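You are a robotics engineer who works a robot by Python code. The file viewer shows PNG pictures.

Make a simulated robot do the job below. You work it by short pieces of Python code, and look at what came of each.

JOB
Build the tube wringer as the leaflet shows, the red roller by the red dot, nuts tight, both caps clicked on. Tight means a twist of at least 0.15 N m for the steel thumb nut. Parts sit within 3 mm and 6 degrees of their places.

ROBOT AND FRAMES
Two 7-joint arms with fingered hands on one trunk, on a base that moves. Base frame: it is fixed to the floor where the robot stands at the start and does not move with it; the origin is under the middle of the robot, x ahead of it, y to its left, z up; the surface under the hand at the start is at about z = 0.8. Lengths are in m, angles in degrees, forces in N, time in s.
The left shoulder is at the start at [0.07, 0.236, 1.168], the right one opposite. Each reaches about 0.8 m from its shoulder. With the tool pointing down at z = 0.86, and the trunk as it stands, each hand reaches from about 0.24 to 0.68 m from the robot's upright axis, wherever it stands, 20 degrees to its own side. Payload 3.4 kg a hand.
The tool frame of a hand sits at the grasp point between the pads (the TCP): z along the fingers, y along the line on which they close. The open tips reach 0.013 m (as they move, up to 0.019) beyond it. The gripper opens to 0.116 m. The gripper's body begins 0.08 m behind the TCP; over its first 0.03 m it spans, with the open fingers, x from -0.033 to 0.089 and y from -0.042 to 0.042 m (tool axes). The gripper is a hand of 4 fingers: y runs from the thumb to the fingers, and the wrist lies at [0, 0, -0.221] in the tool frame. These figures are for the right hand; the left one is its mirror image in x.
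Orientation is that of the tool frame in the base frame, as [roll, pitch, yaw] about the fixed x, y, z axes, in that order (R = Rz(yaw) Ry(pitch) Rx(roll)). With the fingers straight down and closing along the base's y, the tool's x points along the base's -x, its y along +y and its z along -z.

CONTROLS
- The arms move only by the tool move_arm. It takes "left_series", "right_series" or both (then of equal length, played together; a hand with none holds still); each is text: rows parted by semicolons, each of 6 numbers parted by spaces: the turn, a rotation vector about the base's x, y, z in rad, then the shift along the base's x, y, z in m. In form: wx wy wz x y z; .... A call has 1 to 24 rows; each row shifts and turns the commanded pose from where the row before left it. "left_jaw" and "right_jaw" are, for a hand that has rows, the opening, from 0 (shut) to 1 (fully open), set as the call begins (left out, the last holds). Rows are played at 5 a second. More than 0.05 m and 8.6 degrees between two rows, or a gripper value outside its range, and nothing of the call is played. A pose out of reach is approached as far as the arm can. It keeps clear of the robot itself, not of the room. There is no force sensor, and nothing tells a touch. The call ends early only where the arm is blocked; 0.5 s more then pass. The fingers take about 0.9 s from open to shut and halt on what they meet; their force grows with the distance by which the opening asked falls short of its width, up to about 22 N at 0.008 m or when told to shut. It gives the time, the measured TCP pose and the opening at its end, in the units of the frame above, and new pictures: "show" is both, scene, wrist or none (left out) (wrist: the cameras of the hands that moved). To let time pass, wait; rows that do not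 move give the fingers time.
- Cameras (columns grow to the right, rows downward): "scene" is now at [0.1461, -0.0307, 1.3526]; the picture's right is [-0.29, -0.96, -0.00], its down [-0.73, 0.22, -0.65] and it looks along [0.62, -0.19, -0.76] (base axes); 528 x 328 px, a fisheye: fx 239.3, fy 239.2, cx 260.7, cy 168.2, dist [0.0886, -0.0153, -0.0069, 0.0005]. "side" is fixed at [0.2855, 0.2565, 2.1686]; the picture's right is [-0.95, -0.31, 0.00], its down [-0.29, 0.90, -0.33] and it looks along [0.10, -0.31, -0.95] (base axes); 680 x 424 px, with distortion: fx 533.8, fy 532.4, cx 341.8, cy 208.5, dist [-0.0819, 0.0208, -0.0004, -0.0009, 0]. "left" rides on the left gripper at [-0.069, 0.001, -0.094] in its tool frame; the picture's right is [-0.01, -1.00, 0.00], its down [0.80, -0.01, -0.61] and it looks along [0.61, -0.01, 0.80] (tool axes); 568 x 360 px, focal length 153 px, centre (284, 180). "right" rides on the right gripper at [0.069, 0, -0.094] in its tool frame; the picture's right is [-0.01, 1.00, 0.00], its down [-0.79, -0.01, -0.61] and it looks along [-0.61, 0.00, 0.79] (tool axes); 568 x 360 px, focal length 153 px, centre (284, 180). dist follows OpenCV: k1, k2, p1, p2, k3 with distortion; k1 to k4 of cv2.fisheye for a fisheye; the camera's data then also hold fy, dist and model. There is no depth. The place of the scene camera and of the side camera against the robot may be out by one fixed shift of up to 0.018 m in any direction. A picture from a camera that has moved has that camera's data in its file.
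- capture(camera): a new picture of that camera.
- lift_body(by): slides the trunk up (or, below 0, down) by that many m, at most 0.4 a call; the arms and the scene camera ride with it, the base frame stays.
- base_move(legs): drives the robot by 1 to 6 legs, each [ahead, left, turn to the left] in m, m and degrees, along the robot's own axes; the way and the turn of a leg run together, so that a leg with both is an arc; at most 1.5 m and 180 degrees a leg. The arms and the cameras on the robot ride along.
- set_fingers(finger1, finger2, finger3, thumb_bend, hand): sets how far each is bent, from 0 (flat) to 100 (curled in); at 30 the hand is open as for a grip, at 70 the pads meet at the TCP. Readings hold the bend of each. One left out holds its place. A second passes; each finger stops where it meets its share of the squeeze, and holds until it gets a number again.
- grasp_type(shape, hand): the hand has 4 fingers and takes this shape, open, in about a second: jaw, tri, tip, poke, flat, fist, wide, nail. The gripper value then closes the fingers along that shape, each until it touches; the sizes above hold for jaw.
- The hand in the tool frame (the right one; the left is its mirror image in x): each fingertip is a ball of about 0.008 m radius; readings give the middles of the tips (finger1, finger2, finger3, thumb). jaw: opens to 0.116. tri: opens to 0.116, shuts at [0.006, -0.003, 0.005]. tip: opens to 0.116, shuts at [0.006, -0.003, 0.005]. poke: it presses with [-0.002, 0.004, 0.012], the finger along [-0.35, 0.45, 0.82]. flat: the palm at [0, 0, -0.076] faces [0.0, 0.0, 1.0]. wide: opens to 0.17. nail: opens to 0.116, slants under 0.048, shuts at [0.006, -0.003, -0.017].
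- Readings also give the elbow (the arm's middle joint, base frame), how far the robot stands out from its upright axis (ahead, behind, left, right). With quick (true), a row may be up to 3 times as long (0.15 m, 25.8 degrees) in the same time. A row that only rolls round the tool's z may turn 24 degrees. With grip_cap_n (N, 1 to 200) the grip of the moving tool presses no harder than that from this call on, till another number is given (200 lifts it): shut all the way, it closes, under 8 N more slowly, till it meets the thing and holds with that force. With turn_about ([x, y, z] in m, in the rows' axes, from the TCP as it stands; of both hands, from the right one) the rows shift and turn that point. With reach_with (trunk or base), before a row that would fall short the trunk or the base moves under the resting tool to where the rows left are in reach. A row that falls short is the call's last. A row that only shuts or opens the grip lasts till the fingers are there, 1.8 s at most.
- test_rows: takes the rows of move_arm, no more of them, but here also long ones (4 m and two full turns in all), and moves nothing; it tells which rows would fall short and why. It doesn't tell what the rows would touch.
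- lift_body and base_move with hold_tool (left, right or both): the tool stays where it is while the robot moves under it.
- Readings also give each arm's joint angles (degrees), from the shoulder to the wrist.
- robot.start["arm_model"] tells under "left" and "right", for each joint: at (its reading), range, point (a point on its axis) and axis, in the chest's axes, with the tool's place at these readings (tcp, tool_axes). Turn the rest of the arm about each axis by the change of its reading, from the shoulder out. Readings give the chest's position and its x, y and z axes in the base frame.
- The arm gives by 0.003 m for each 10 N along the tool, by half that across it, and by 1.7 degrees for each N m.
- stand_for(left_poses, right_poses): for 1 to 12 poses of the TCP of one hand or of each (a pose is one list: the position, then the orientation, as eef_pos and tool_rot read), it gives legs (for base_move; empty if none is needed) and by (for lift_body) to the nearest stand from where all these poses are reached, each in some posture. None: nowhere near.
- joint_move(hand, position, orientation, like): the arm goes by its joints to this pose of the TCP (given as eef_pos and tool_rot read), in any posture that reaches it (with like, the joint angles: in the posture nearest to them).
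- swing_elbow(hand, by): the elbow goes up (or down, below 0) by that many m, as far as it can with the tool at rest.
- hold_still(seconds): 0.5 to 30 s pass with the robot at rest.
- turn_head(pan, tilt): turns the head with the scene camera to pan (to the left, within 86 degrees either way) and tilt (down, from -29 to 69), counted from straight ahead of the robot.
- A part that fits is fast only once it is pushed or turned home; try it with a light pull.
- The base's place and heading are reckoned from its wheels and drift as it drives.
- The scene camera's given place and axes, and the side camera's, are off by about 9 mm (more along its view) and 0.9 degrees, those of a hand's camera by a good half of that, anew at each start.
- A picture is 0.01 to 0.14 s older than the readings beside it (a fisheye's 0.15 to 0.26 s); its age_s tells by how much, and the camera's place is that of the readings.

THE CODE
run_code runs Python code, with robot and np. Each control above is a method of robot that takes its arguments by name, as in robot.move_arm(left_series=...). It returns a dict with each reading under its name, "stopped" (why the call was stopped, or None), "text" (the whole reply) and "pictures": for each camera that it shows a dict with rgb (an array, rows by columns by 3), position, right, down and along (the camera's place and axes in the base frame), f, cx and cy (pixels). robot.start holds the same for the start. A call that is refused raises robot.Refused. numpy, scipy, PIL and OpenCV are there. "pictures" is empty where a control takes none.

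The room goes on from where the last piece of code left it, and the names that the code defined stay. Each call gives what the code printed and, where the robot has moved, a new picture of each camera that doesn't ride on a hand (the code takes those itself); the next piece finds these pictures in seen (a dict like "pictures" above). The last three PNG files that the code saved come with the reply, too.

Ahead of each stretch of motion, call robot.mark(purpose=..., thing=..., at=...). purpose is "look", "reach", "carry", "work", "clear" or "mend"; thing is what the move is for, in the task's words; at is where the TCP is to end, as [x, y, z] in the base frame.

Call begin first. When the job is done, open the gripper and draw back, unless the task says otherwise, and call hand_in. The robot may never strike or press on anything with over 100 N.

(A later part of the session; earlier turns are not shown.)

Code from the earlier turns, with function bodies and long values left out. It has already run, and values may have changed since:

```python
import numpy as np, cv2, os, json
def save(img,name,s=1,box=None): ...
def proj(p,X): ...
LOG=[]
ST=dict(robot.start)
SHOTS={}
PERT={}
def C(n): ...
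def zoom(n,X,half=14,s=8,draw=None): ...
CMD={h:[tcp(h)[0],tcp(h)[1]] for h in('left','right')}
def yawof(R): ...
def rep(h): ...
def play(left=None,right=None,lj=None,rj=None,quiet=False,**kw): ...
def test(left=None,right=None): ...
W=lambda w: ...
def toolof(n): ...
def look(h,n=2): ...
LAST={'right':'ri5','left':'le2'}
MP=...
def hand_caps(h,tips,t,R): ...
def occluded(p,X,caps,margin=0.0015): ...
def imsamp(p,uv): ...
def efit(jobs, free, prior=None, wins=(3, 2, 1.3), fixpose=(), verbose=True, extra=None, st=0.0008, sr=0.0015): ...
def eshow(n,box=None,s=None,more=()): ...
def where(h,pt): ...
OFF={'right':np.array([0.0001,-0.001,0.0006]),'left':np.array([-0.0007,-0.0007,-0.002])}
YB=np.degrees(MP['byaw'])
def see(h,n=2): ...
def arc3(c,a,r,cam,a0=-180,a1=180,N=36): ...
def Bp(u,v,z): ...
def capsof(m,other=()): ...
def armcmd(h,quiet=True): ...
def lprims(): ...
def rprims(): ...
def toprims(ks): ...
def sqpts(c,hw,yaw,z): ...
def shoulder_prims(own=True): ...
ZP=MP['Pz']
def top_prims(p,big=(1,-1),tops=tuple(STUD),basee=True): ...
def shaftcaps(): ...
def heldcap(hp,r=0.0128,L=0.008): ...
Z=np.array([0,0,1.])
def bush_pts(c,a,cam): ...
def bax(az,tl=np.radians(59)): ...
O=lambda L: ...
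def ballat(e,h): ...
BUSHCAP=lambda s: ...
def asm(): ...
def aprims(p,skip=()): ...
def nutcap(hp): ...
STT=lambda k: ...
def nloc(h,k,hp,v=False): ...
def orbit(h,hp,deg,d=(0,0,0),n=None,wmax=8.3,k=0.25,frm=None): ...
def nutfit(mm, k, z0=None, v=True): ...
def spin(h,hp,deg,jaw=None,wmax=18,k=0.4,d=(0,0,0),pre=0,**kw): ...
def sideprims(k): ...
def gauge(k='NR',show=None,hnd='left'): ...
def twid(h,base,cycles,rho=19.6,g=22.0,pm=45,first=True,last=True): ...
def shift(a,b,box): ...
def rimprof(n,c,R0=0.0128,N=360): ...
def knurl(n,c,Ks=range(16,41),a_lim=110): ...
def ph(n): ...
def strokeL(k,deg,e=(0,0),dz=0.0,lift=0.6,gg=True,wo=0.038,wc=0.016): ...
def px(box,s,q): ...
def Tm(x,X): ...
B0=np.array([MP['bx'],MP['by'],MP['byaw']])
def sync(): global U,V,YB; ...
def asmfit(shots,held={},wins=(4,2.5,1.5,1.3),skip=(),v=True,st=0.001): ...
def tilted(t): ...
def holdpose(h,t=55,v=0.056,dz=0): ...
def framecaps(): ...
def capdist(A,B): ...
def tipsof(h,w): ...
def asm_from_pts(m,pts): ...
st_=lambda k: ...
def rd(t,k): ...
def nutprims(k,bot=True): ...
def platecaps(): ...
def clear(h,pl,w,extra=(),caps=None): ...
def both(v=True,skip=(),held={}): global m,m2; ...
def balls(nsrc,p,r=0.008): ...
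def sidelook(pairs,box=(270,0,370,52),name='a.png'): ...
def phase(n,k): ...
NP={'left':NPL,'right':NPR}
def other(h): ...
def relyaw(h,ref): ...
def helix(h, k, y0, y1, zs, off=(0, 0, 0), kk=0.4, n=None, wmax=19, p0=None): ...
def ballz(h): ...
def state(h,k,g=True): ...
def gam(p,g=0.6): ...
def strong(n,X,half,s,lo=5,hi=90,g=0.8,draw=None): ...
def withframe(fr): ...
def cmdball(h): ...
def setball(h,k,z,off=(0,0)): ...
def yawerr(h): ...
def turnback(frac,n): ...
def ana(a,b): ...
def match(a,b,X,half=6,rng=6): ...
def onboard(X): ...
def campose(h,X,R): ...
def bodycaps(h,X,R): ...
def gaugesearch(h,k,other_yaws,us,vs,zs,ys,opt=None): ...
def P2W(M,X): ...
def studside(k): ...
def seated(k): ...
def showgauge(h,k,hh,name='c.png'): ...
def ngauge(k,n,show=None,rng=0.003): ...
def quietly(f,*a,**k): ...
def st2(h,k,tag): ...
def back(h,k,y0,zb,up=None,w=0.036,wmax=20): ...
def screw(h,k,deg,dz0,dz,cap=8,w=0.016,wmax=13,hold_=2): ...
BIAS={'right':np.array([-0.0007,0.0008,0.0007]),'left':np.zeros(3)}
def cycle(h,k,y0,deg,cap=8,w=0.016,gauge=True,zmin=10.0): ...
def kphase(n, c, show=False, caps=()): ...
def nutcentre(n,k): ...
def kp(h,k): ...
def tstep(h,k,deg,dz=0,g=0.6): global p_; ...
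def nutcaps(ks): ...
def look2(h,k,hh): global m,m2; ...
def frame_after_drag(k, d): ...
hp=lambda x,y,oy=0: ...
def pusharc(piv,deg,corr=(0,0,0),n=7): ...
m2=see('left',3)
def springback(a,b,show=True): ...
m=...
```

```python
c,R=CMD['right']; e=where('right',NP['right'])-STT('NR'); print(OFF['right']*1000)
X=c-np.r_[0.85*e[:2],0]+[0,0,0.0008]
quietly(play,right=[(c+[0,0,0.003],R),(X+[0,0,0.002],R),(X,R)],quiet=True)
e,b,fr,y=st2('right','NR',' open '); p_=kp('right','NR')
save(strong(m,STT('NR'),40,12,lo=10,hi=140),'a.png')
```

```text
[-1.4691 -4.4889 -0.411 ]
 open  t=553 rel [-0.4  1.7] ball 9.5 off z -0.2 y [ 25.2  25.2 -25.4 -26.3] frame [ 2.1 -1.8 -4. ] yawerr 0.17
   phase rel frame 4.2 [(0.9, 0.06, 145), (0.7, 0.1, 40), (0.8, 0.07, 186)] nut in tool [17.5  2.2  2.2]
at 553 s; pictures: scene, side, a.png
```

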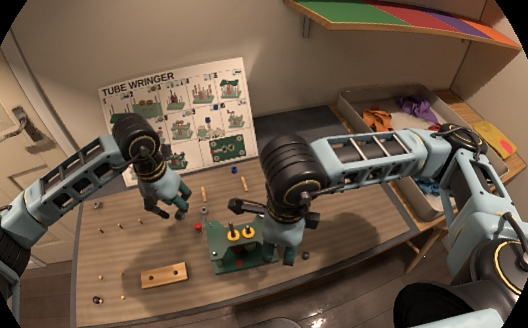

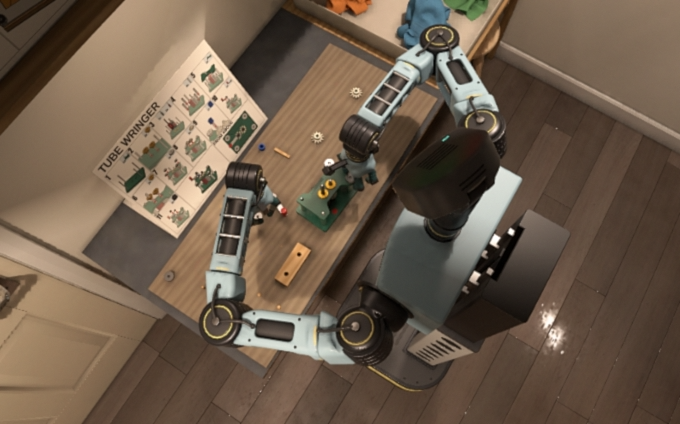

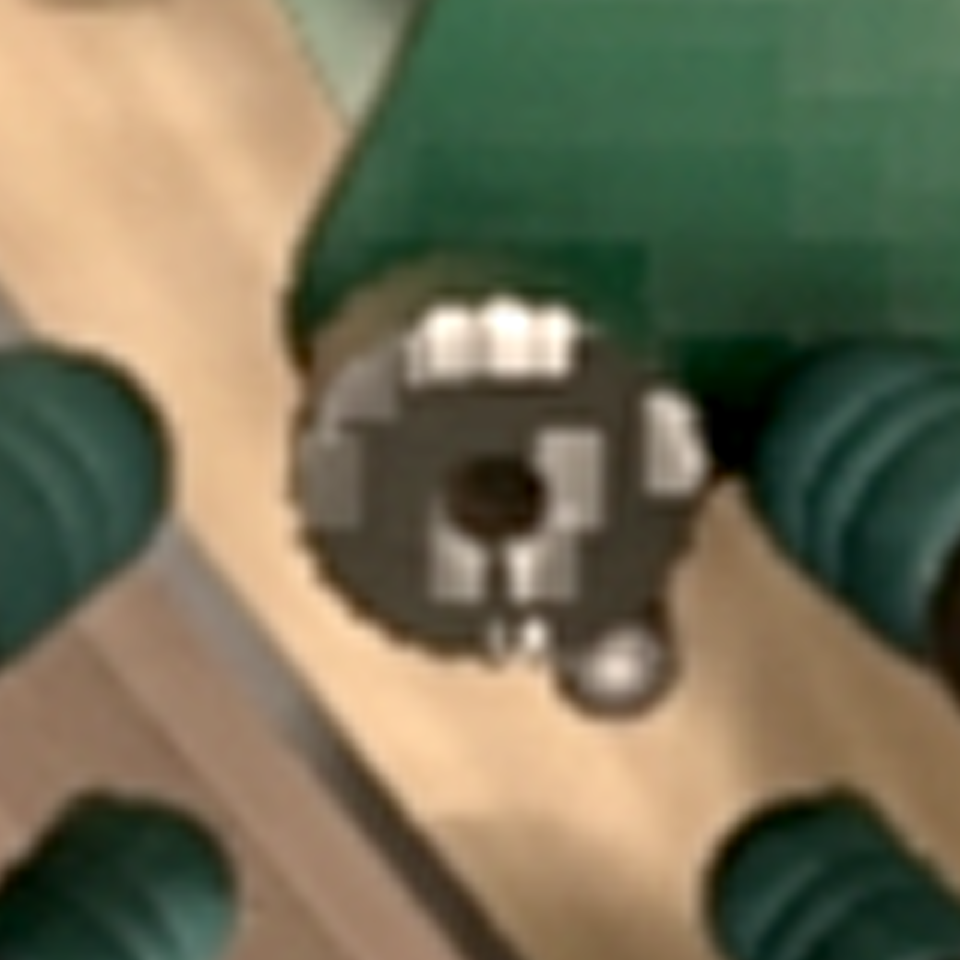

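```python
def kp2(h,k):
    n=look(h,6); PERT[n]=PERT.get(m if h=='right' else m2,np.zeros(6)).copy(); return kp(h,k)
c,R=CMD['right']; c1=c+R@np.array([-0.0011,0.0016,0.0004])
quietly(play,right=[(c1,R)]*3,rj=W(0.011),grip_cap_n=19,quiet=True)
e,b,fr,y=st2('right','NR',' shut '); p1=kp('right','NR'); print('moved',(p_-p1+2)%15-2,ST['stopped'],yawerr('right')); p_=p1
A=strong(m,STT('NR'),30,10,lo=10,hi=140)
r,b,dp=tstep('right','NR',9,dz=-0.4,g=0.0); print(yawerr('right'))
save(np.hstack([A,strong(m,STT('NR'),30,10,lo=10,hi=140)]),'a.png')
```

```text
shut  t=554 rel [0.  0.9] ball 10.3 off z -0.4 y [ 14.3   3.1  -4.6 -13.1] frame [ 2.2 -1.7 -3.9] yawerr 0.26
   phase rel frame 4.2 [(3.9, 0.01, 101), (0.4, 0.09, 40), (0.9, 0.03, 141)] nut in tool [18.3  1.2  1.6]
moved -0.022384774823169806 None rot err cam [ 0.07 -0.11  0.26] read [-0.14 -0.15  0.16]
 turn  t=556 rel [0.5 3.6] ball 9.8 off z 1.4 y [ 16.3   8.2  -7.5 -15.2] frame [ 2.  -1.4 -3.4] yawerr 0.18
   phase rel frame 13.9 [(11.1, 0.14, 117), (11.3, 0.13, 36), (11.1, 0.14, 153)] nut in tool [16.3  1.1  3.1]
   moved (mod 15) 5.3 None
rot err cam [-0.01 -0.39  0.18] read [-0.05 -0.42  0.26]
at 556 s; pictures: scene, side, a.png
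```

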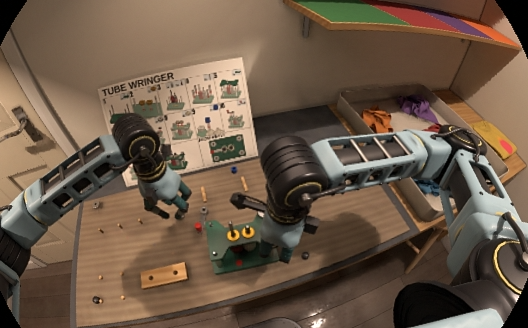

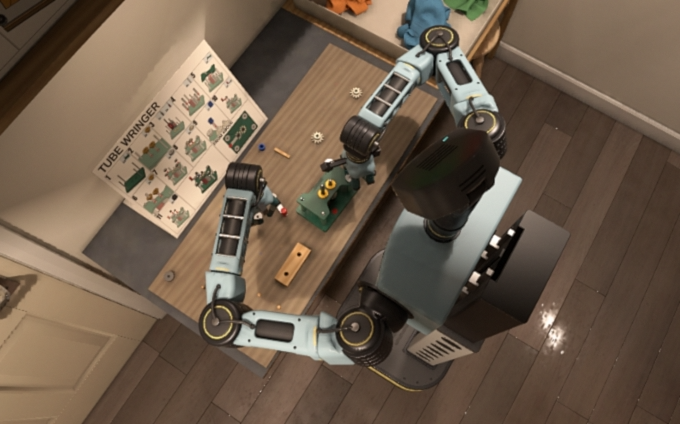

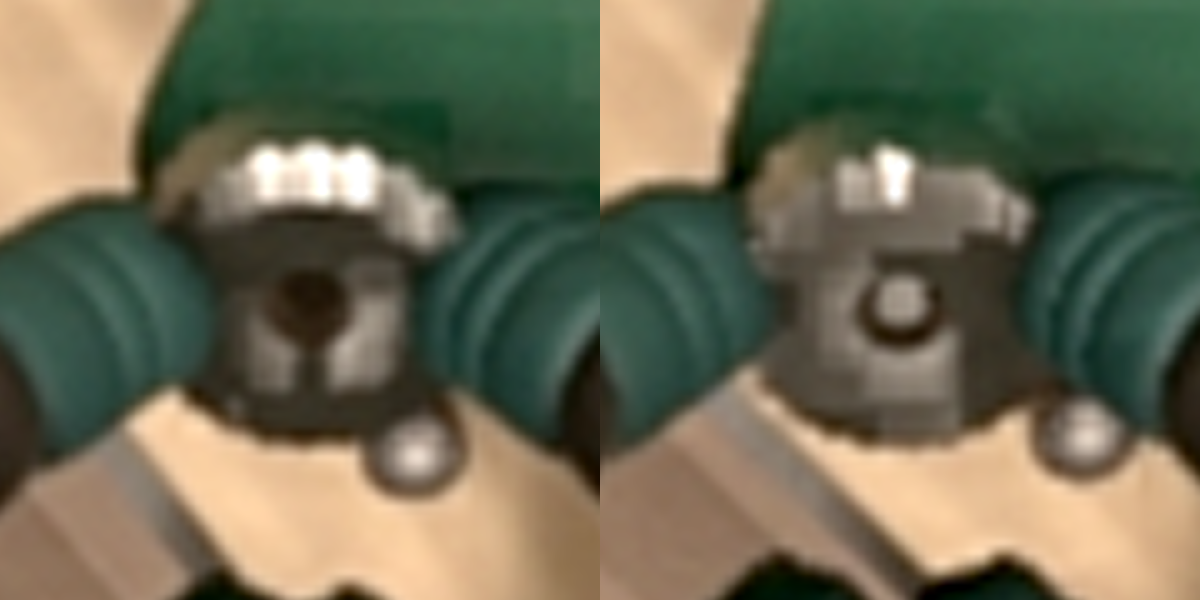

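```python
L=[n for n in SHOTS if n.startswith('le') and n.endswith('_')]; L.sort(key=lambda n:int(n[2:-1]))
L=L[-10:]; print([(n,SHOTS[n]['st']['time']) for n in L])
ims=[zoom(gam(C(n),0.55),STT('NR')-[0,0,0.003],24,8) for n in L[-9:]]
save(np.vstack([np.hstack(ims[i:i+3]) for i in (0,3,6)]),'a.png')
save(C(L[-1])['rgb'],'b.png',2)
```

```text
[('le330_', 541.0), ('le332_', 542.6), ('le336_', 544.0), ('le339_', 546.0), ('le341_', 548.0), ('le343_', 549.6), ('le349_', 551.5), ('le351_', 552.8), ('le353_', 554.0), ('le355_', 556.0)]
at 556 s; pictures: a.png, b.png
```

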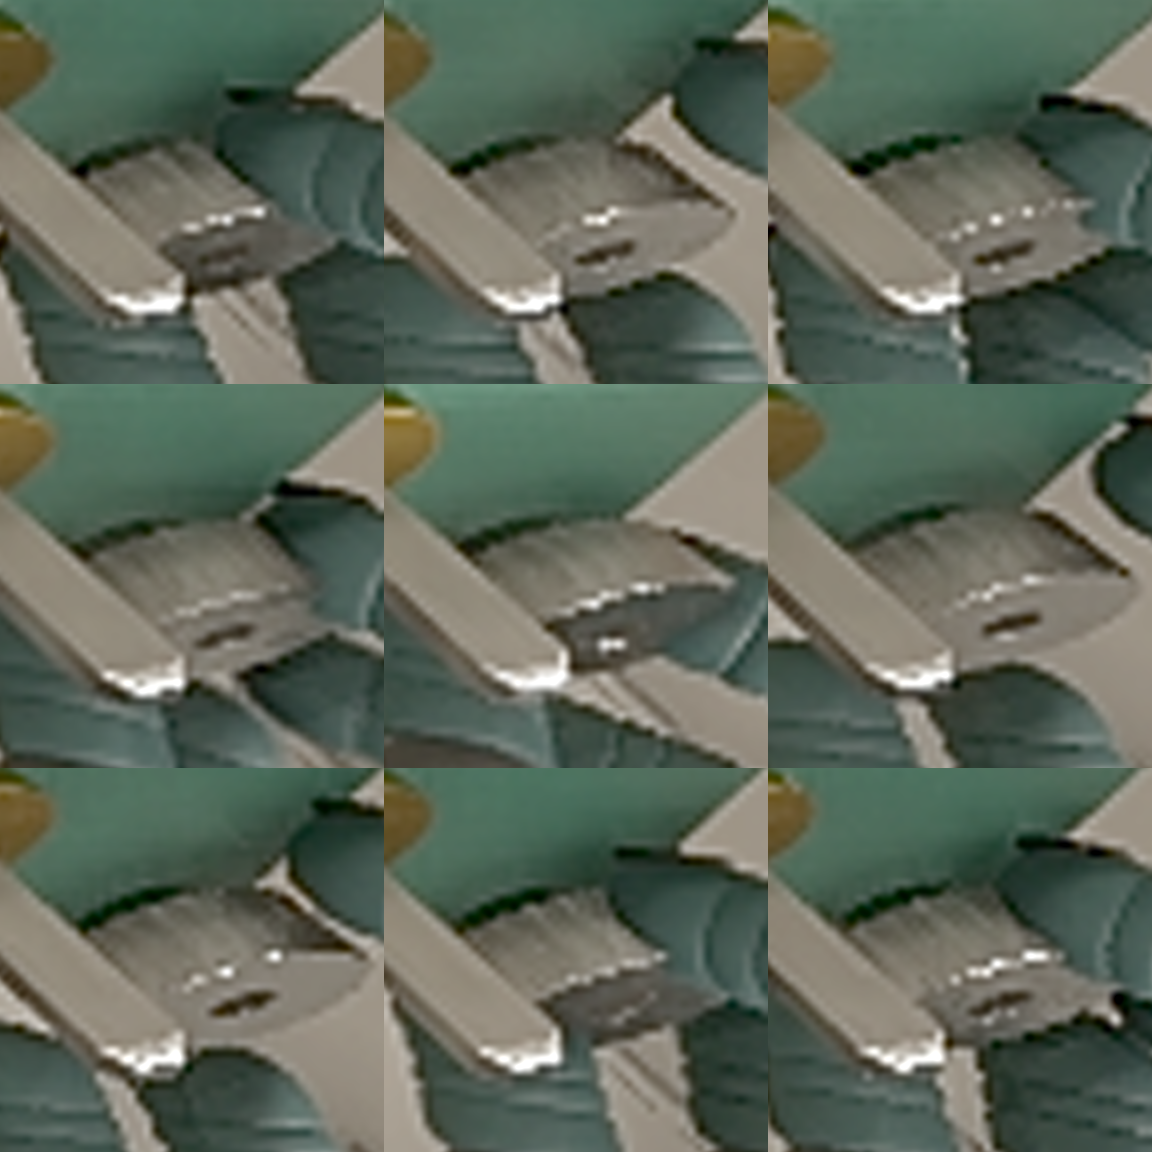

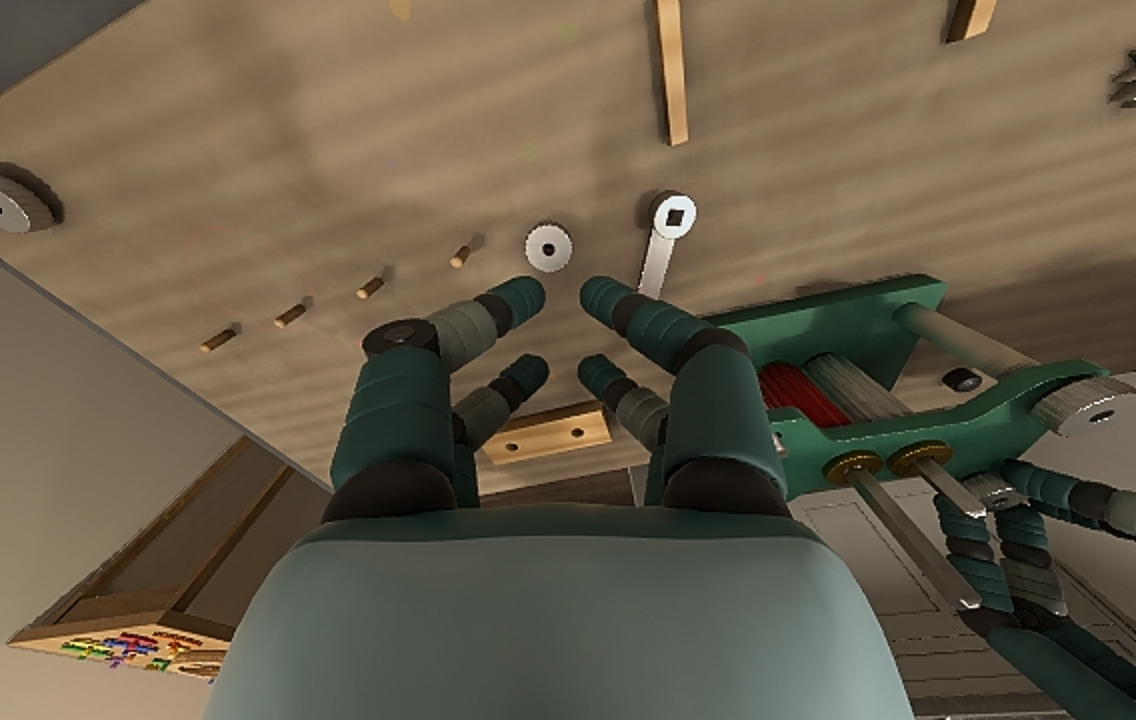

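```python
def sidephase(n,k,c,show=False):
    # c: centre of top face; flute phase from the shading of the side, world deg mod 15
    from scipy.ndimage import gaussian_filter1d as gf
    p=C(n); h=SHOTS[n]['cam']; cam=p['position']; az=np.arctan2(*(cam-c)[1::-1]); a=az+np.radians(np.arange(-55,55,0.5)); zs=np.linspace(0.0012,0.0078,24)
    X=c+np.stack([np.outer(np.cos(a),0.0126+0*zs),np.outer(np.sin(a),0.0126+0*zs),np.outer(1+0*a,-zs)],-1)
    uv=proj(p,X.reshape(-1,3)).reshape(len(a),len(zs),2); v=imsamp(p,uv).mean(-1)
    t,R=toolof(SHOTS[n]['mate']) if 'mate' in SHOTS[n] else toolof(LAST[other(h)])
    o=other(h); caps=shaftcaps()+hand_caps(o,SHOTS[n]['st'][o+'_fingertips'],t,R)
    ok=~occluded(p,X.reshape(-1,3),capsof(n,caps),0.0008).reshape(v.shape); w=ok.mean(1); prof=(v*ok).sum(1)/np.maximum(ok.sum(1),1); w=np.where(w>0.4,w,0)
    f=prof-gf(prof*w,14,mode='nearest')/(gf(w,14,mode='nearest')+1e-6); w=w*np.hanning(len(a))**0.5
    z=(w*f*np.exp(1j*24*a)).sum()/(w.sum()+1e-9)*2; coh=abs(z)/np.sqrt(2*(w*f*f).sum()/(w.sum()+1e-9)+1e-9)
    if show: return np.clip(v.T*2.2,0,255)*np.where(ok.T,1,0.5)
    return np.degrees(np.angle(z))/24%15,abs(z),coh,w.sum()/2
def nutfit(n,k,mate=None):
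    h=SHOTS[n]['cam']; o=other(h); mate=mate or LAST[o]; SHOTS[n]['mate']=mate; t,R=toolof(mate)
    oc=shaftcaps()+hand_caps(o,SHOTS[mate]['st'][o+'_fingertips'],t,R); MP.update(nox=0.,noy=0.,nh=0.009); pr=nutprims(k)
    efit({n:([pr[3],pr[0],pr[1]],(),oc)},['nt','nox','noy'],prior=dict(nox=0.0003,noy=0.0003),fixpose=[n],wins=(2,1.5,1.3),verbose=False)
    return np.r_[STT(k)[:2]+[MP['nox'],MP['noy']],ZP+MP['nt']]
fr_now=(MP['bx'],MP['by'],MP['byaw']); rows=[]
for n in L:
    mate='ri%03d_'%(int(n[2:-1])+1)
    withframe((B0[0]-0.0014,B0[1]-0.003,B0[2]+np.radians(-6)) if SHOTS[n]['st']['time']<551 else fr_now)
    jobs={x:(aprims(C(x),skip=('NR',)),(),asm()) for x in(n,mate)}
    efit(jobs,['bx','by','byaw'],prior=dict(byaw=0.05),wins=(3,2,1.3),verbose=False,fixpose=[n,mate]); quietly(sync)
    MP['nt']=0.0122; c=nutfit(n,'NR',mate); ph=sidephase(n,'NR',c)
    print(SHOTS[n]['st']['time'],'top %.2f'%(MP['nt']*1000),'no',np.round([MP['nox']*1000,MP['noy']*1000],2),'phase %.1f amp %.1f coh %.2f span %.0f'%((ph[0]-YB)%15,*ph[1:]),'turn %.1f'%np.degrees(MP['byaw']-B0[2]))
    rows.append(sidephase(n,'NR',c,True))
withframe(fr_now); save(cv2.resize(np.vstack(rows),None,fx=4,fy=4),'a.png'); save(eshow(L[-1]),'b.png')
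```

```text
541.0 top 13.32 no [-0.  0.] phase 14.1 amp 4.0 coh 0.79 span 18 turn -5.8
542.6 top 13.19 no [-0.01  0.02] phase 14.1 amp 1.8 coh 0.57 span 35 turn -5.6
544.0 top 13.36 no [ 0.03 -0.05] phase 8.6 amp 0.8 coh 0.49 span 43 turn -6.2
546.0 top 13.38 no [-0.01  0.02] phase 4.1 amp 2.3 coh 0.79 span 42 turn -6.0
548.0 top 13.18 no [-0.01  0.01] phase 6.8 amp 1.2 coh 0.63 span 42 turn -6.0
549.6 top 13.11 no [-0.  0.] phase 1.6 amp 2.2 coh 0.74 span 41 turn -6.2
551.5 top 13.03 no [-0.08  0.13] phase 4.4 amp 1.9 coh 0.70 span 50 turn -4.2
552.8 top 13.08 no [-0.07  0.12] phase 4.4 amp 1.8 coh 0.67 span 50 turn -4.0
554.0 top 13.13 no [-0.    0.01] phase 5.6 amp 2.4 coh 0.85 span 39 turn -3.9
556.0 top 13.21 no [-0.02  0.05] phase 4.4 amp 1.3 coh 0.64 span 42 turn -3.5
at 556 s; pictures: a.png, b.png
```

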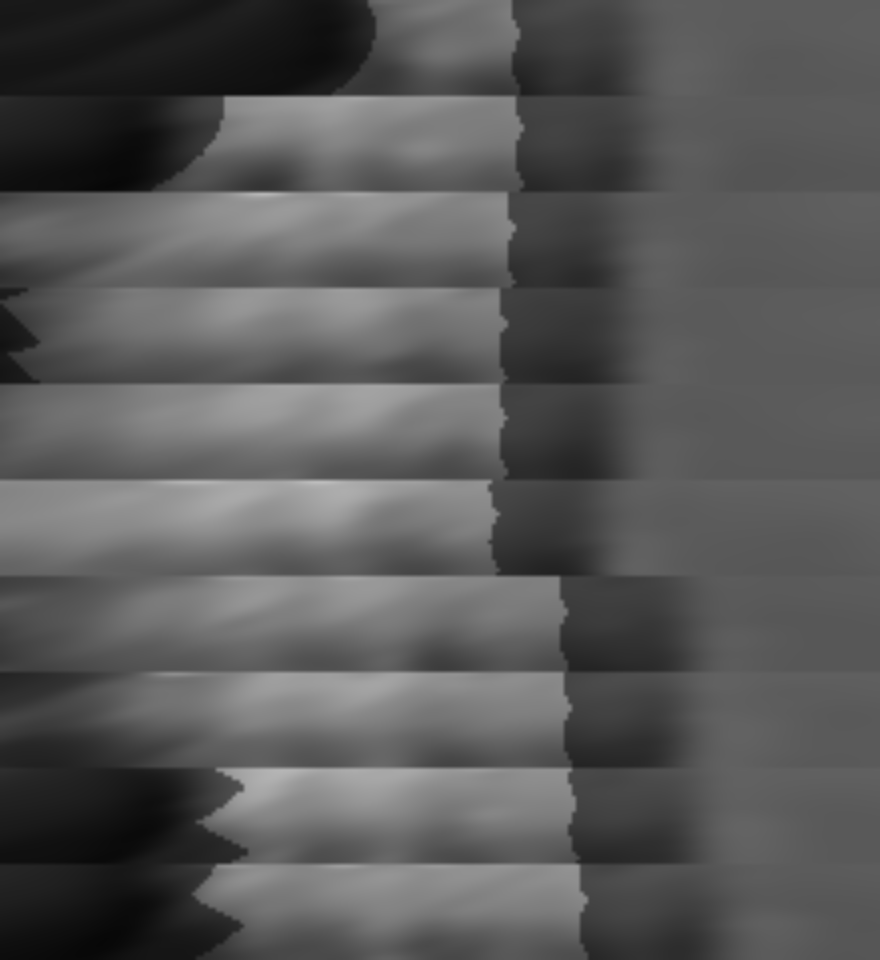

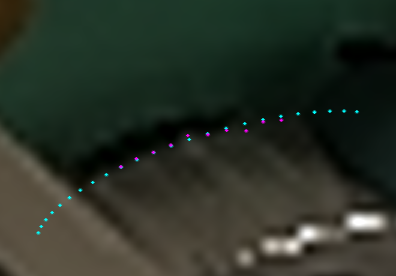

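```python
def outline(k,nt,cam):
    c=np.r_[STT(k)[:2],ZP+nt]
    return np.vstack([arc3(c,Z,0.0128,cam,N=40),arc3(c,Z,0.003,cam,N=12),arc3(c-[0,0,0.009],Z,0.0128,cam,100,260,18)])
n,mate='le351_','ri352_'
jobs={x:(aprims(C(x),skip=('NR',)),(),asm()) for x in(n,mate)}
efit(jobs,['bx','by','byaw'],prior=dict(byaw=0.05),wins=(3,2,1.3)); sync()
ims=[]
for x in (n,mate):
    ims.append(np.hstack([zoom(gam(C(x),0.55),STT(k)-[0,0,0.002],30,10,draw=[(outline(k,0.012,C(x)['position']),(0,255,255)),(np.array([Bp(u,v,ZP) for u,v in [(-0.0438,-0.058),(-0.033,-0.0695),(-0.02,-0.0695),(-0.01,-0.0695),(0,-0.0695),(0.01,-0.0695),(0.02,-0.0695),(0.033,-0.0695),(0.0438,-0.058)]]),(255,255,0))]) for k in('NR','FR')]))
save(np.vstack(ims),'a.png'); withframe(fr_now)
```

```text
bx=478.56(0.61) by=-192.85(0.60) byaw=-18.40(0.11)
le351_ pert [-0.31  0.8   0.26] [ 0.01 -0.01 -0.08] sd [0.61 0.6  0.32] pw:28/0.18 pa:1/0.32 pb:6/0.19 psh:28/0.35 eu1:50/0.19 eu-1:10/0.80 ev-1:24/0.15 bush:1/0.85
ri352_ pert [ 0.31 -0.79  0.73] [0.01 0.05 0.04] sd [0.61 0.6  0.29] pw:39/0.43 pb:6/0.50 psh:28/0.18 eu1:21/0.38 eu-1:48/0.22 bush:1/0.37
frame: shift [ 2.1 -1.7] turn -4.0
at 556 s; pictures: a.png
```

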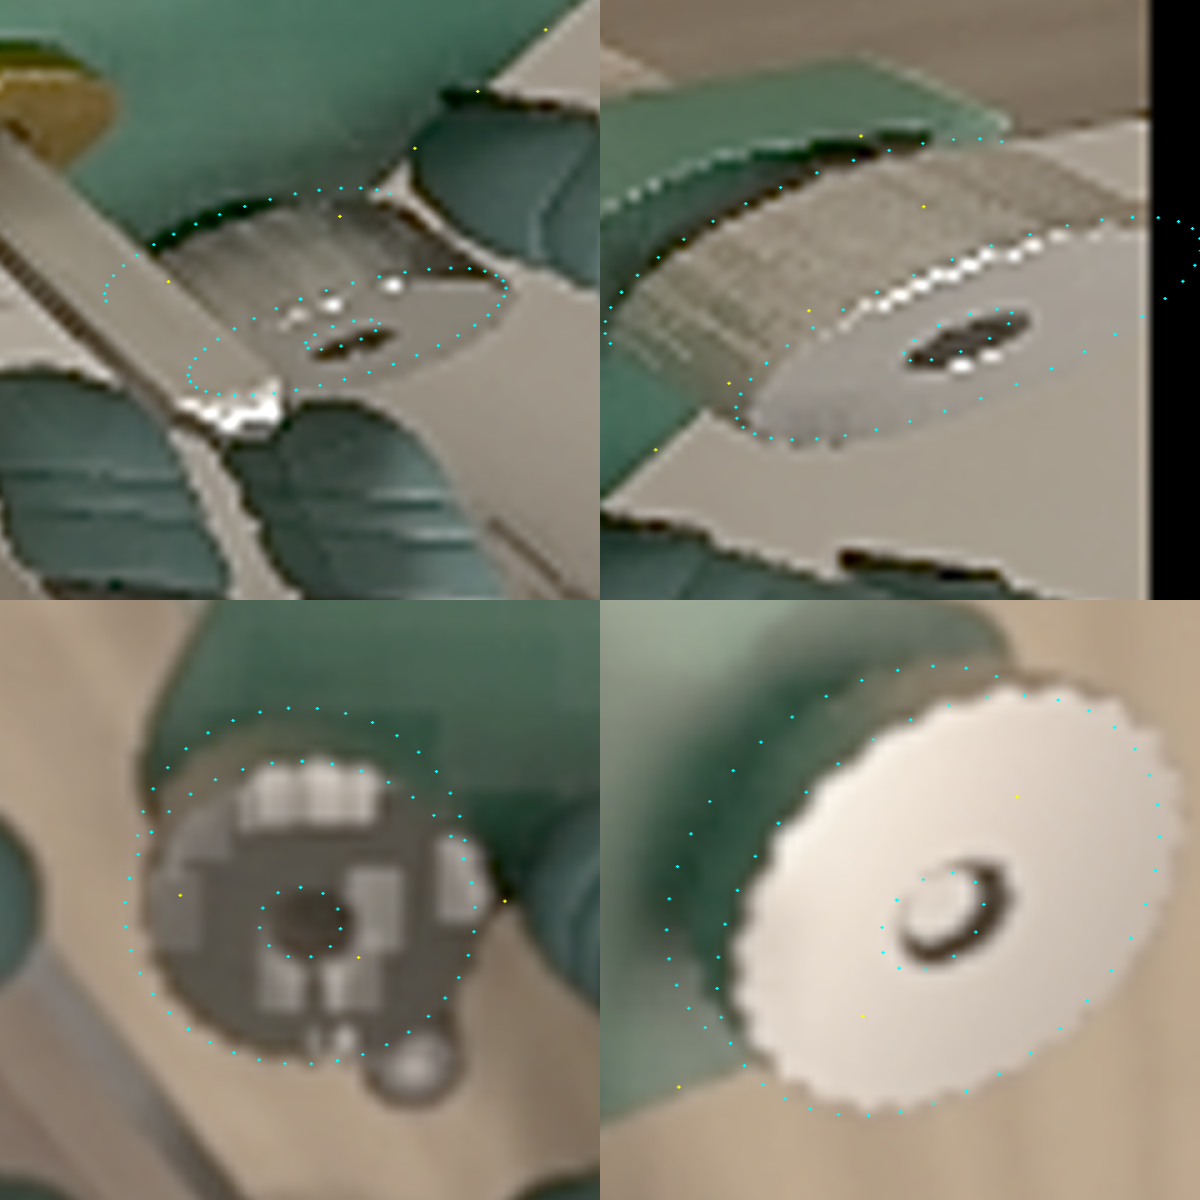

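```python
def gaugeNR(show='c.png'):
    n=LAST['left']; c=nutfit(n,'NR',LAST['right']); q=proj(C(n),c-[0,0,0.005])[0]
    if show: save(eshow(n,box=np.r_[q-[36,26],q+[36,26]]),show)
    print('GAUGE top %.2f'%(MP['nt']*1000),[len(d['e']) for d in efit.D[n]])
y=relyaw('right',237); print(y)
pl=orbit('right',NP['right'],-(y-118),wmax=13); print(clear('right',pl,0.012,caps=shaftcaps()+nutcaps(['FR']))); test(right=pl[-1:] )
MP['nt']=0.0131
r=screw('right','NR',y-118,0.0,-0.3,cap=8,w=0.016,hold_=1)
st2('right','NR',' shut '); gaugeNR()
save(zoom(gam(C(m)),STT('NR'),60,8),'a.png')
```

```text
236.27950007652004
[32, 36, 33, 28, 23, 17, 13, 10, 10, 11, 8]
every row is in reach
right fingertips at the last pose, as now bent (base frame): [[0.414, -0.239, 0.906], [0.415, -0.2, 0.908], [0.43, -0.197, 0.908], [0.444, -0.233, 0.906]]
 shut  t=559 rel [ 2.6 -5.5] ball 10.4 off z 0.6 y [ 14.9  10.9  -9.6 -16.2] frame [ 1.9 -0.4 -5.4] yawerr 0.06
GAUGE top 13.27 [4]
at 560 s; pictures: scene, side, c.png, a.png
```

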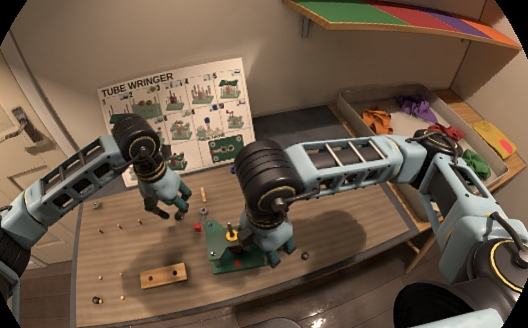

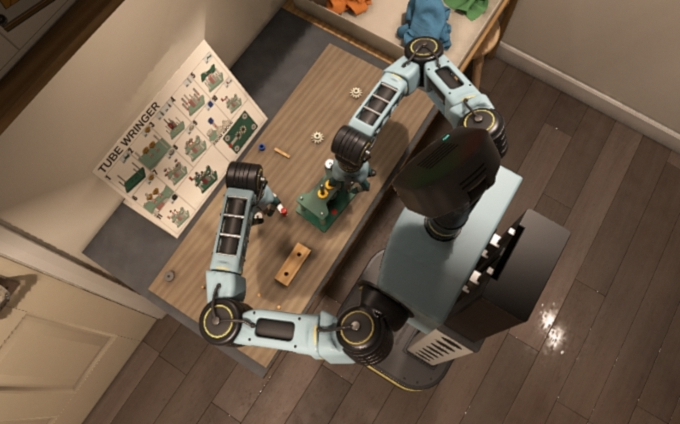

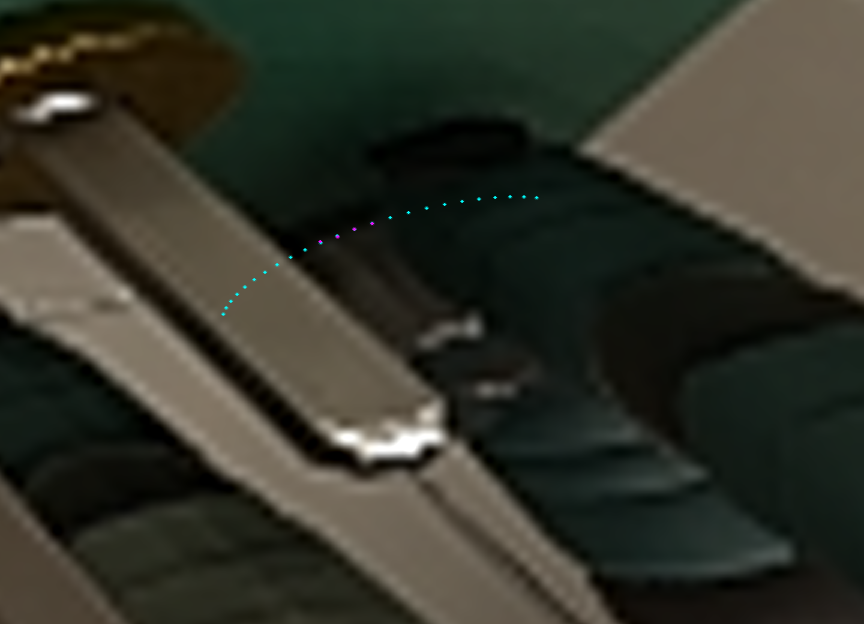

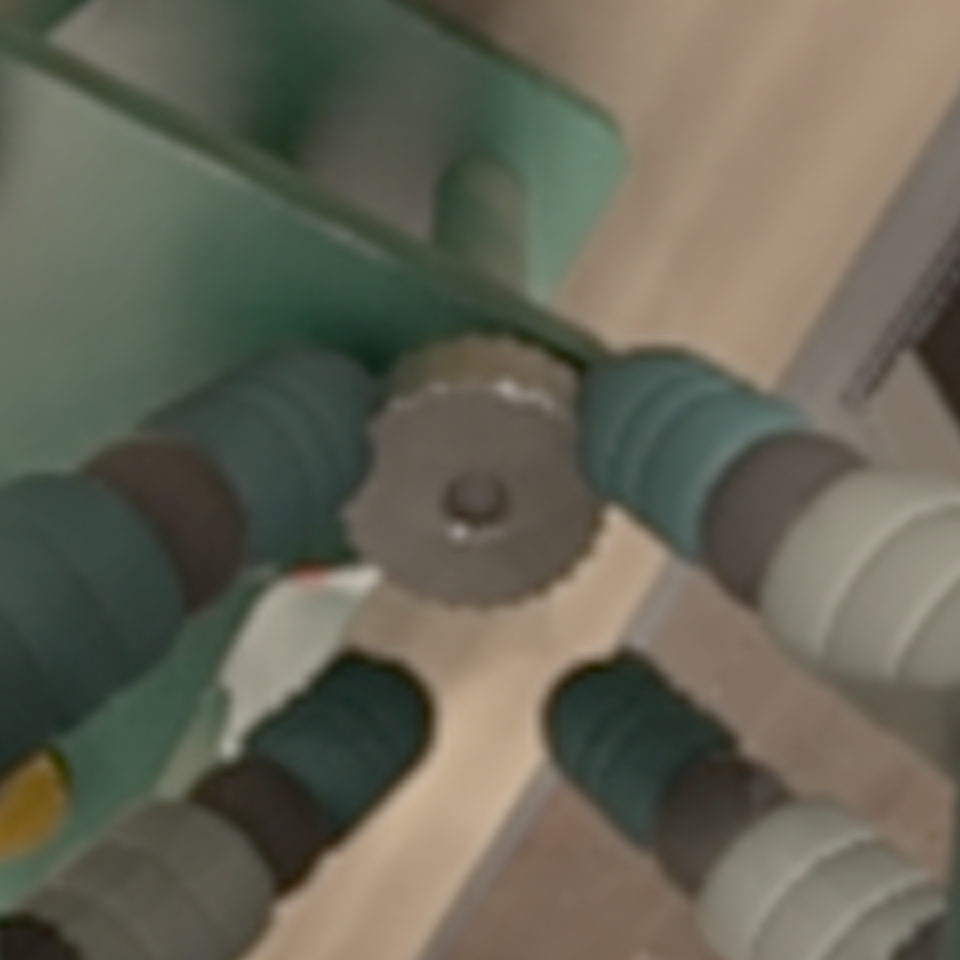

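```python
def back(h,k,y0,zb,up=None,w=0.036,wmax=20):
    up=zb+2.5 if up is None else up; y=relyaw(h,y0-120)
    c,R=CMD[h]; z=(c+R@NP[h])[2]; e=(c+R@NP[h]+BIAS[h]-STT(k))[:2]
    first=[(c+np.r_[-0.4*e*i/2,max(0,ZP+up/1000-z)*i/2],R) for i in(1,2)]; keep=CMD[h]; CMD[h]=list(first[-1])
    pl=helix(h,k,y,y0,lambda i,n:up if i<n-1 else zb+(up-zb)*(n-i)/2,off=np.r_[BIAS[h][:2],0],wmax=wmax,p0=3); CMD[h]=keep
    quietly(play,**{h:first+pl,h[0]+'j':W(w)},quick=True,quiet=True)
BIAS['right']=np.array([0.0,-0.0002,0.0004])
back('right','NR',296,9.4,w=0.034)
e,b,fr,y=st2('right','NR',' open '); gaugeNR(); print(OFF['right']*1000); kp('right','NR')
save(zoom(gam(C(m)),STT('NR'),60,8),'a.png')
```

```text
open  t=563 rel [ 1.4 -1.7] ball 9.6 off z 0.3 y [ 24.9  24.8 -25.  -24.7] frame [ 2.4  0.3 -6.9] yawerr 0.30
GAUGE top 12.83 [2]
[ 0.0985 -0.3073  0.3002]
   phase rel frame 4.2 [(12.4, 0.09, 137), (13.2, 0.23, 102), (12.9, 0.15, 239)] nut in tool [21.2  0.2  1.7]
at 563 s; pictures: scene, side, c.png, a.png
```

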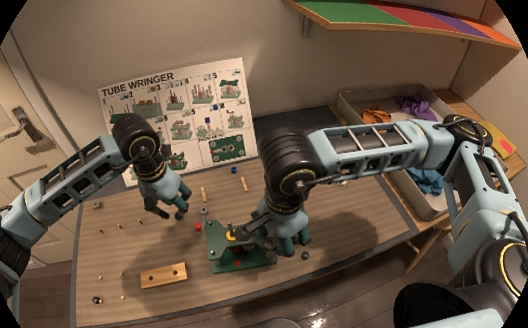

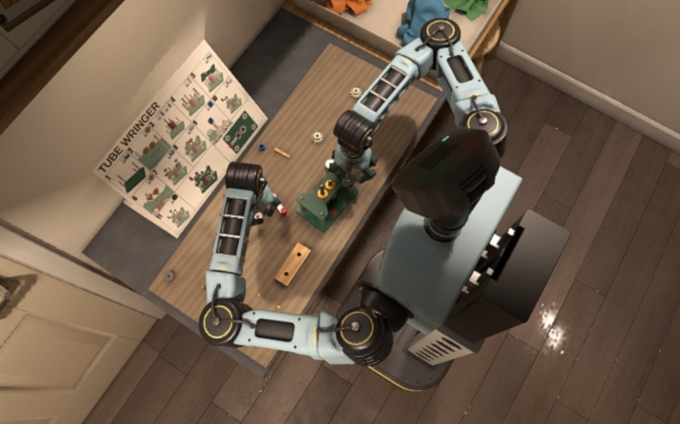

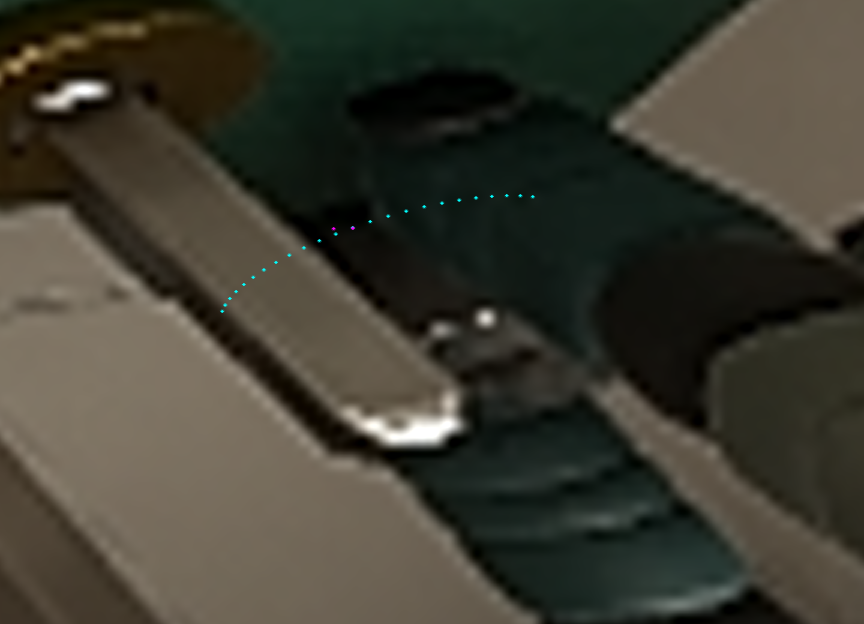

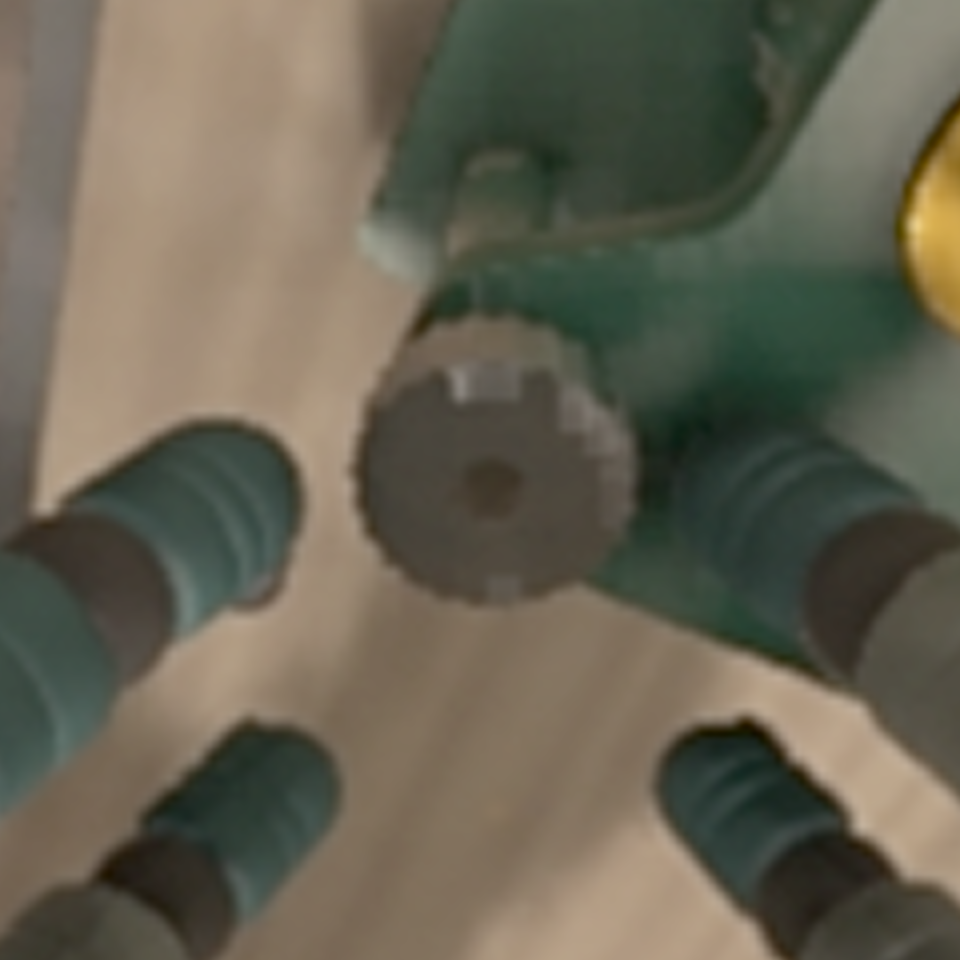

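```python
r=screw('right','NR',100,0.0,-0.2,cap=8,w=0.016,wmax=11)
e,b,fr,y=st2('right','NR',' shut '); gaugeNR(); print(OFF['right']*1000); kp('right','NR')
save(zoom(gam(C(m)),STT('NR'),60,8),'a.png')
```

```text
shut  t=566 rel [ 0.4 -0.7] ball 9.9 off z 0.1 y [ 17.3  13.9 -13.7 -17.3] frame [ 2.1  0.  -6.7] yawerr 0.02
GAUGE top 13.18 [13, 4]
[-0.2968 -0.6892  0.0582]
   phase rel frame 5.4 [(14.5, 0.14, 91), (12.7, 0.11, 21), (14.3, 0.13, 113)] nut in tool [19.7 -1.1  0.9]
at 567 s; pictures: scene, side, c.png, a.png
```

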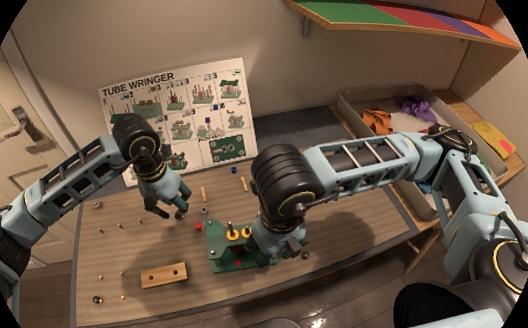

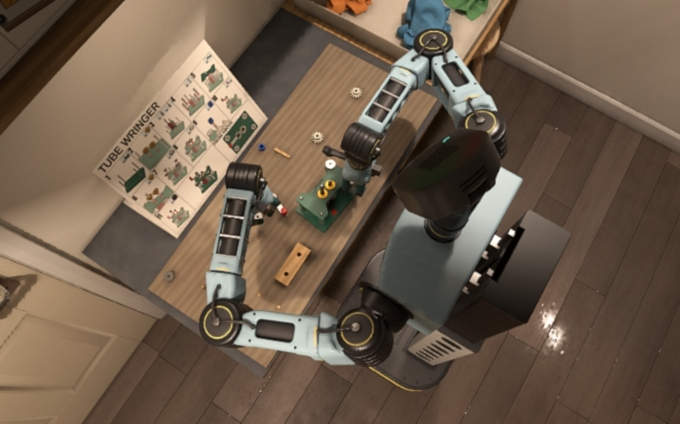

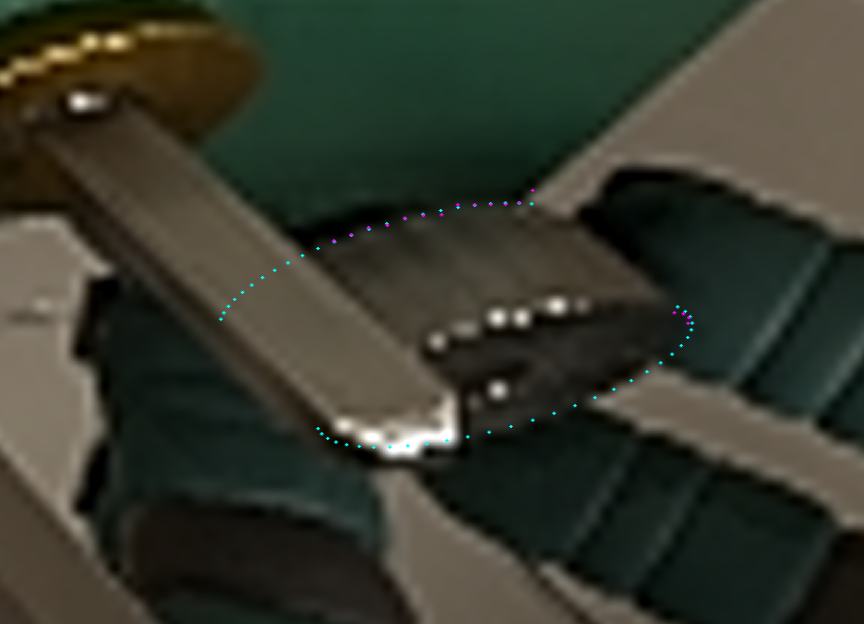

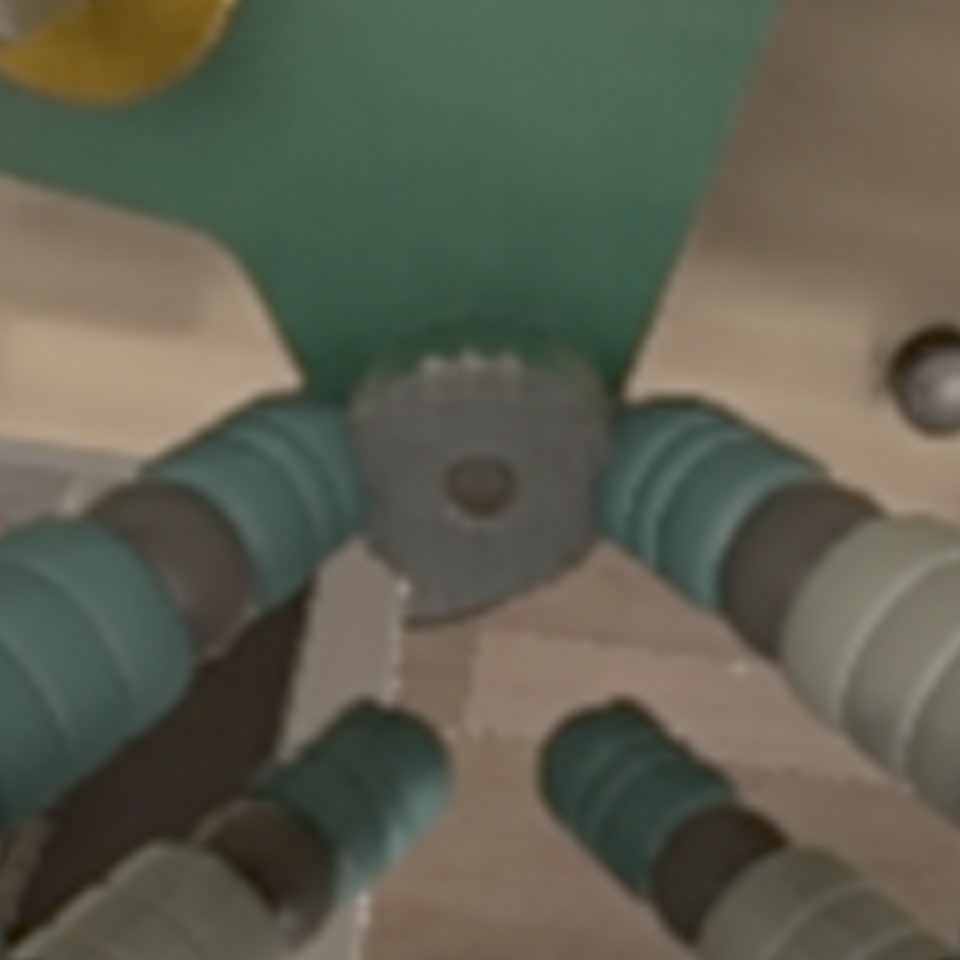

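```python
Rn=[n for n in SHOTS if n.startswith('ri') and n.endswith('_')]; Rn.sort(key=lambda n:int(n[2:-1]))
for n in Rn[-45:]:
    t,R=toolof(n); print(n,SHOTS[n]['st']['time'],'yaw %.0f'%(yawof(R)%360),t.round(3),n in PERT)
```

```text
ri281_ 491.0 yaw 156 [ 0.445 -0.226  0.912] True
ri283_ 494.0 yaw 324 [ 0.477 -0.246  0.914] True
ri285_ 496.3 yaw 286 [ 0.468 -0.253  0.912] True
ri287_ 499.8 yaw 249 [ 0.455 -0.25   0.913] True
ri289_ 501.7 yaw 211 [ 0.446 -0.245  0.912] True
ri291_ 504.2 yaw 158 [ 0.44  -0.226  0.911] True
ri293_ 508.5 yaw 324 [ 0.479 -0.245  0.912] True
ri295_ 509.4 yaw 324 [ 0.477 -0.248  0.912] True
ri297_ 510.9 yaw 302 [ 0.471 -0.25   0.912] True
ri299_ 512.3 yaw 279 [ 0.465 -0.256  0.912] True
ri301_ 514.2 yaw 241 [ 0.453 -0.251  0.912] True
ri303_ 516.0 yaw 204 [ 0.446 -0.244  0.911] True
ri305_ 517.3 yaw 196 [ 0.445 -0.242  0.912] True
ri307_ 519.4 yaw 188 [ 0.441 -0.242  0.912] True
ri309_ 520.8 yaw 188 [ 0.44  -0.242  0.912] True
ri311_ 524.1 yaw 245 [ 0.397 -0.212  0.925] True
ri313_ 525.3 yaw 245 [ 0.394 -0.214  0.912] True
ri315_ 527.7 yaw 255 [ 0.413 -0.237  0.912] False
ri317_ 527.7 yaw 255 [ 0.414 -0.237  0.912] True
ri319_ 530.2 yaw 310 [ 0.403 -0.195  0.926] True
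ri321_ 531.2 yaw 310 [ 0.402 -0.196  0.911] True
ri322_ 533.8 yaw 310 [ 0.416 -0.209  0.912] True
ri324_ 535.8 yaw 310 [ 0.428 -0.233  0.913] True
ri326_ 537.1 yaw 310 [ 0.431 -0.237  0.911] True
ri329_ 539.1 yaw 278 [ 0.429 -0.256  0.912] True
ri331_ 541.0 yaw 256 [ 0.42  -0.257  0.912] True
ri333_ 542.6 yaw 233 [ 0.414 -0.252  0.913] True
ri334_ 542.6 yaw 233 [ 0.413 -0.252  0.912] False
ri335_ 544.0 yaw 233 [ 0.412 -0.252  0.911] False
ri337_ 544.0 yaw 233 [ 0.413 -0.253  0.912] True
ri338_ 546.0 yaw 211 [ 0.407 -0.245  0.912] False
ri340_ 546.0 yaw 211 [ 0.408 -0.246  0.913] True
ri342_ 548.0 yaw 200 [ 0.407 -0.242  0.912] True
ri344_ 549.6 yaw 176 [ 0.4   -0.234  0.912] True
ri345_ 549.6 yaw 175 [ 0.4   -0.234  0.911] False
ri346_ 549.6 yaw 175 [ 0.402 -0.234  0.911] True
ri347_ 549.6 yaw 175 [ 0.402 -0.234  0.911] True
ri348_ 549.6 yaw 175 [ 0.402 -0.234  0.911] True
ri350_ 551.5 yaw 227 [ 0.41  -0.255  0.911] True
ri352_ 552.8 yaw 228 [ 0.416 -0.25   0.912] True
ri354_ 554.0 yaw 228 [ 0.417 -0.251  0.911] True
ri356_ 556.0 yaw 219 [ 0.416 -0.246  0.913] True
ri358_ 559.0 yaw 100 [ 0.425 -0.222  0.912] True
ri360_ 563.3 yaw 276 [ 0.43  -0.254  0.912] True
ri362_ 566.4 yaw 176 [ 0.408 -0.233  0.912] True
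at 567 s; pictures: none, as the robot has not moved
```

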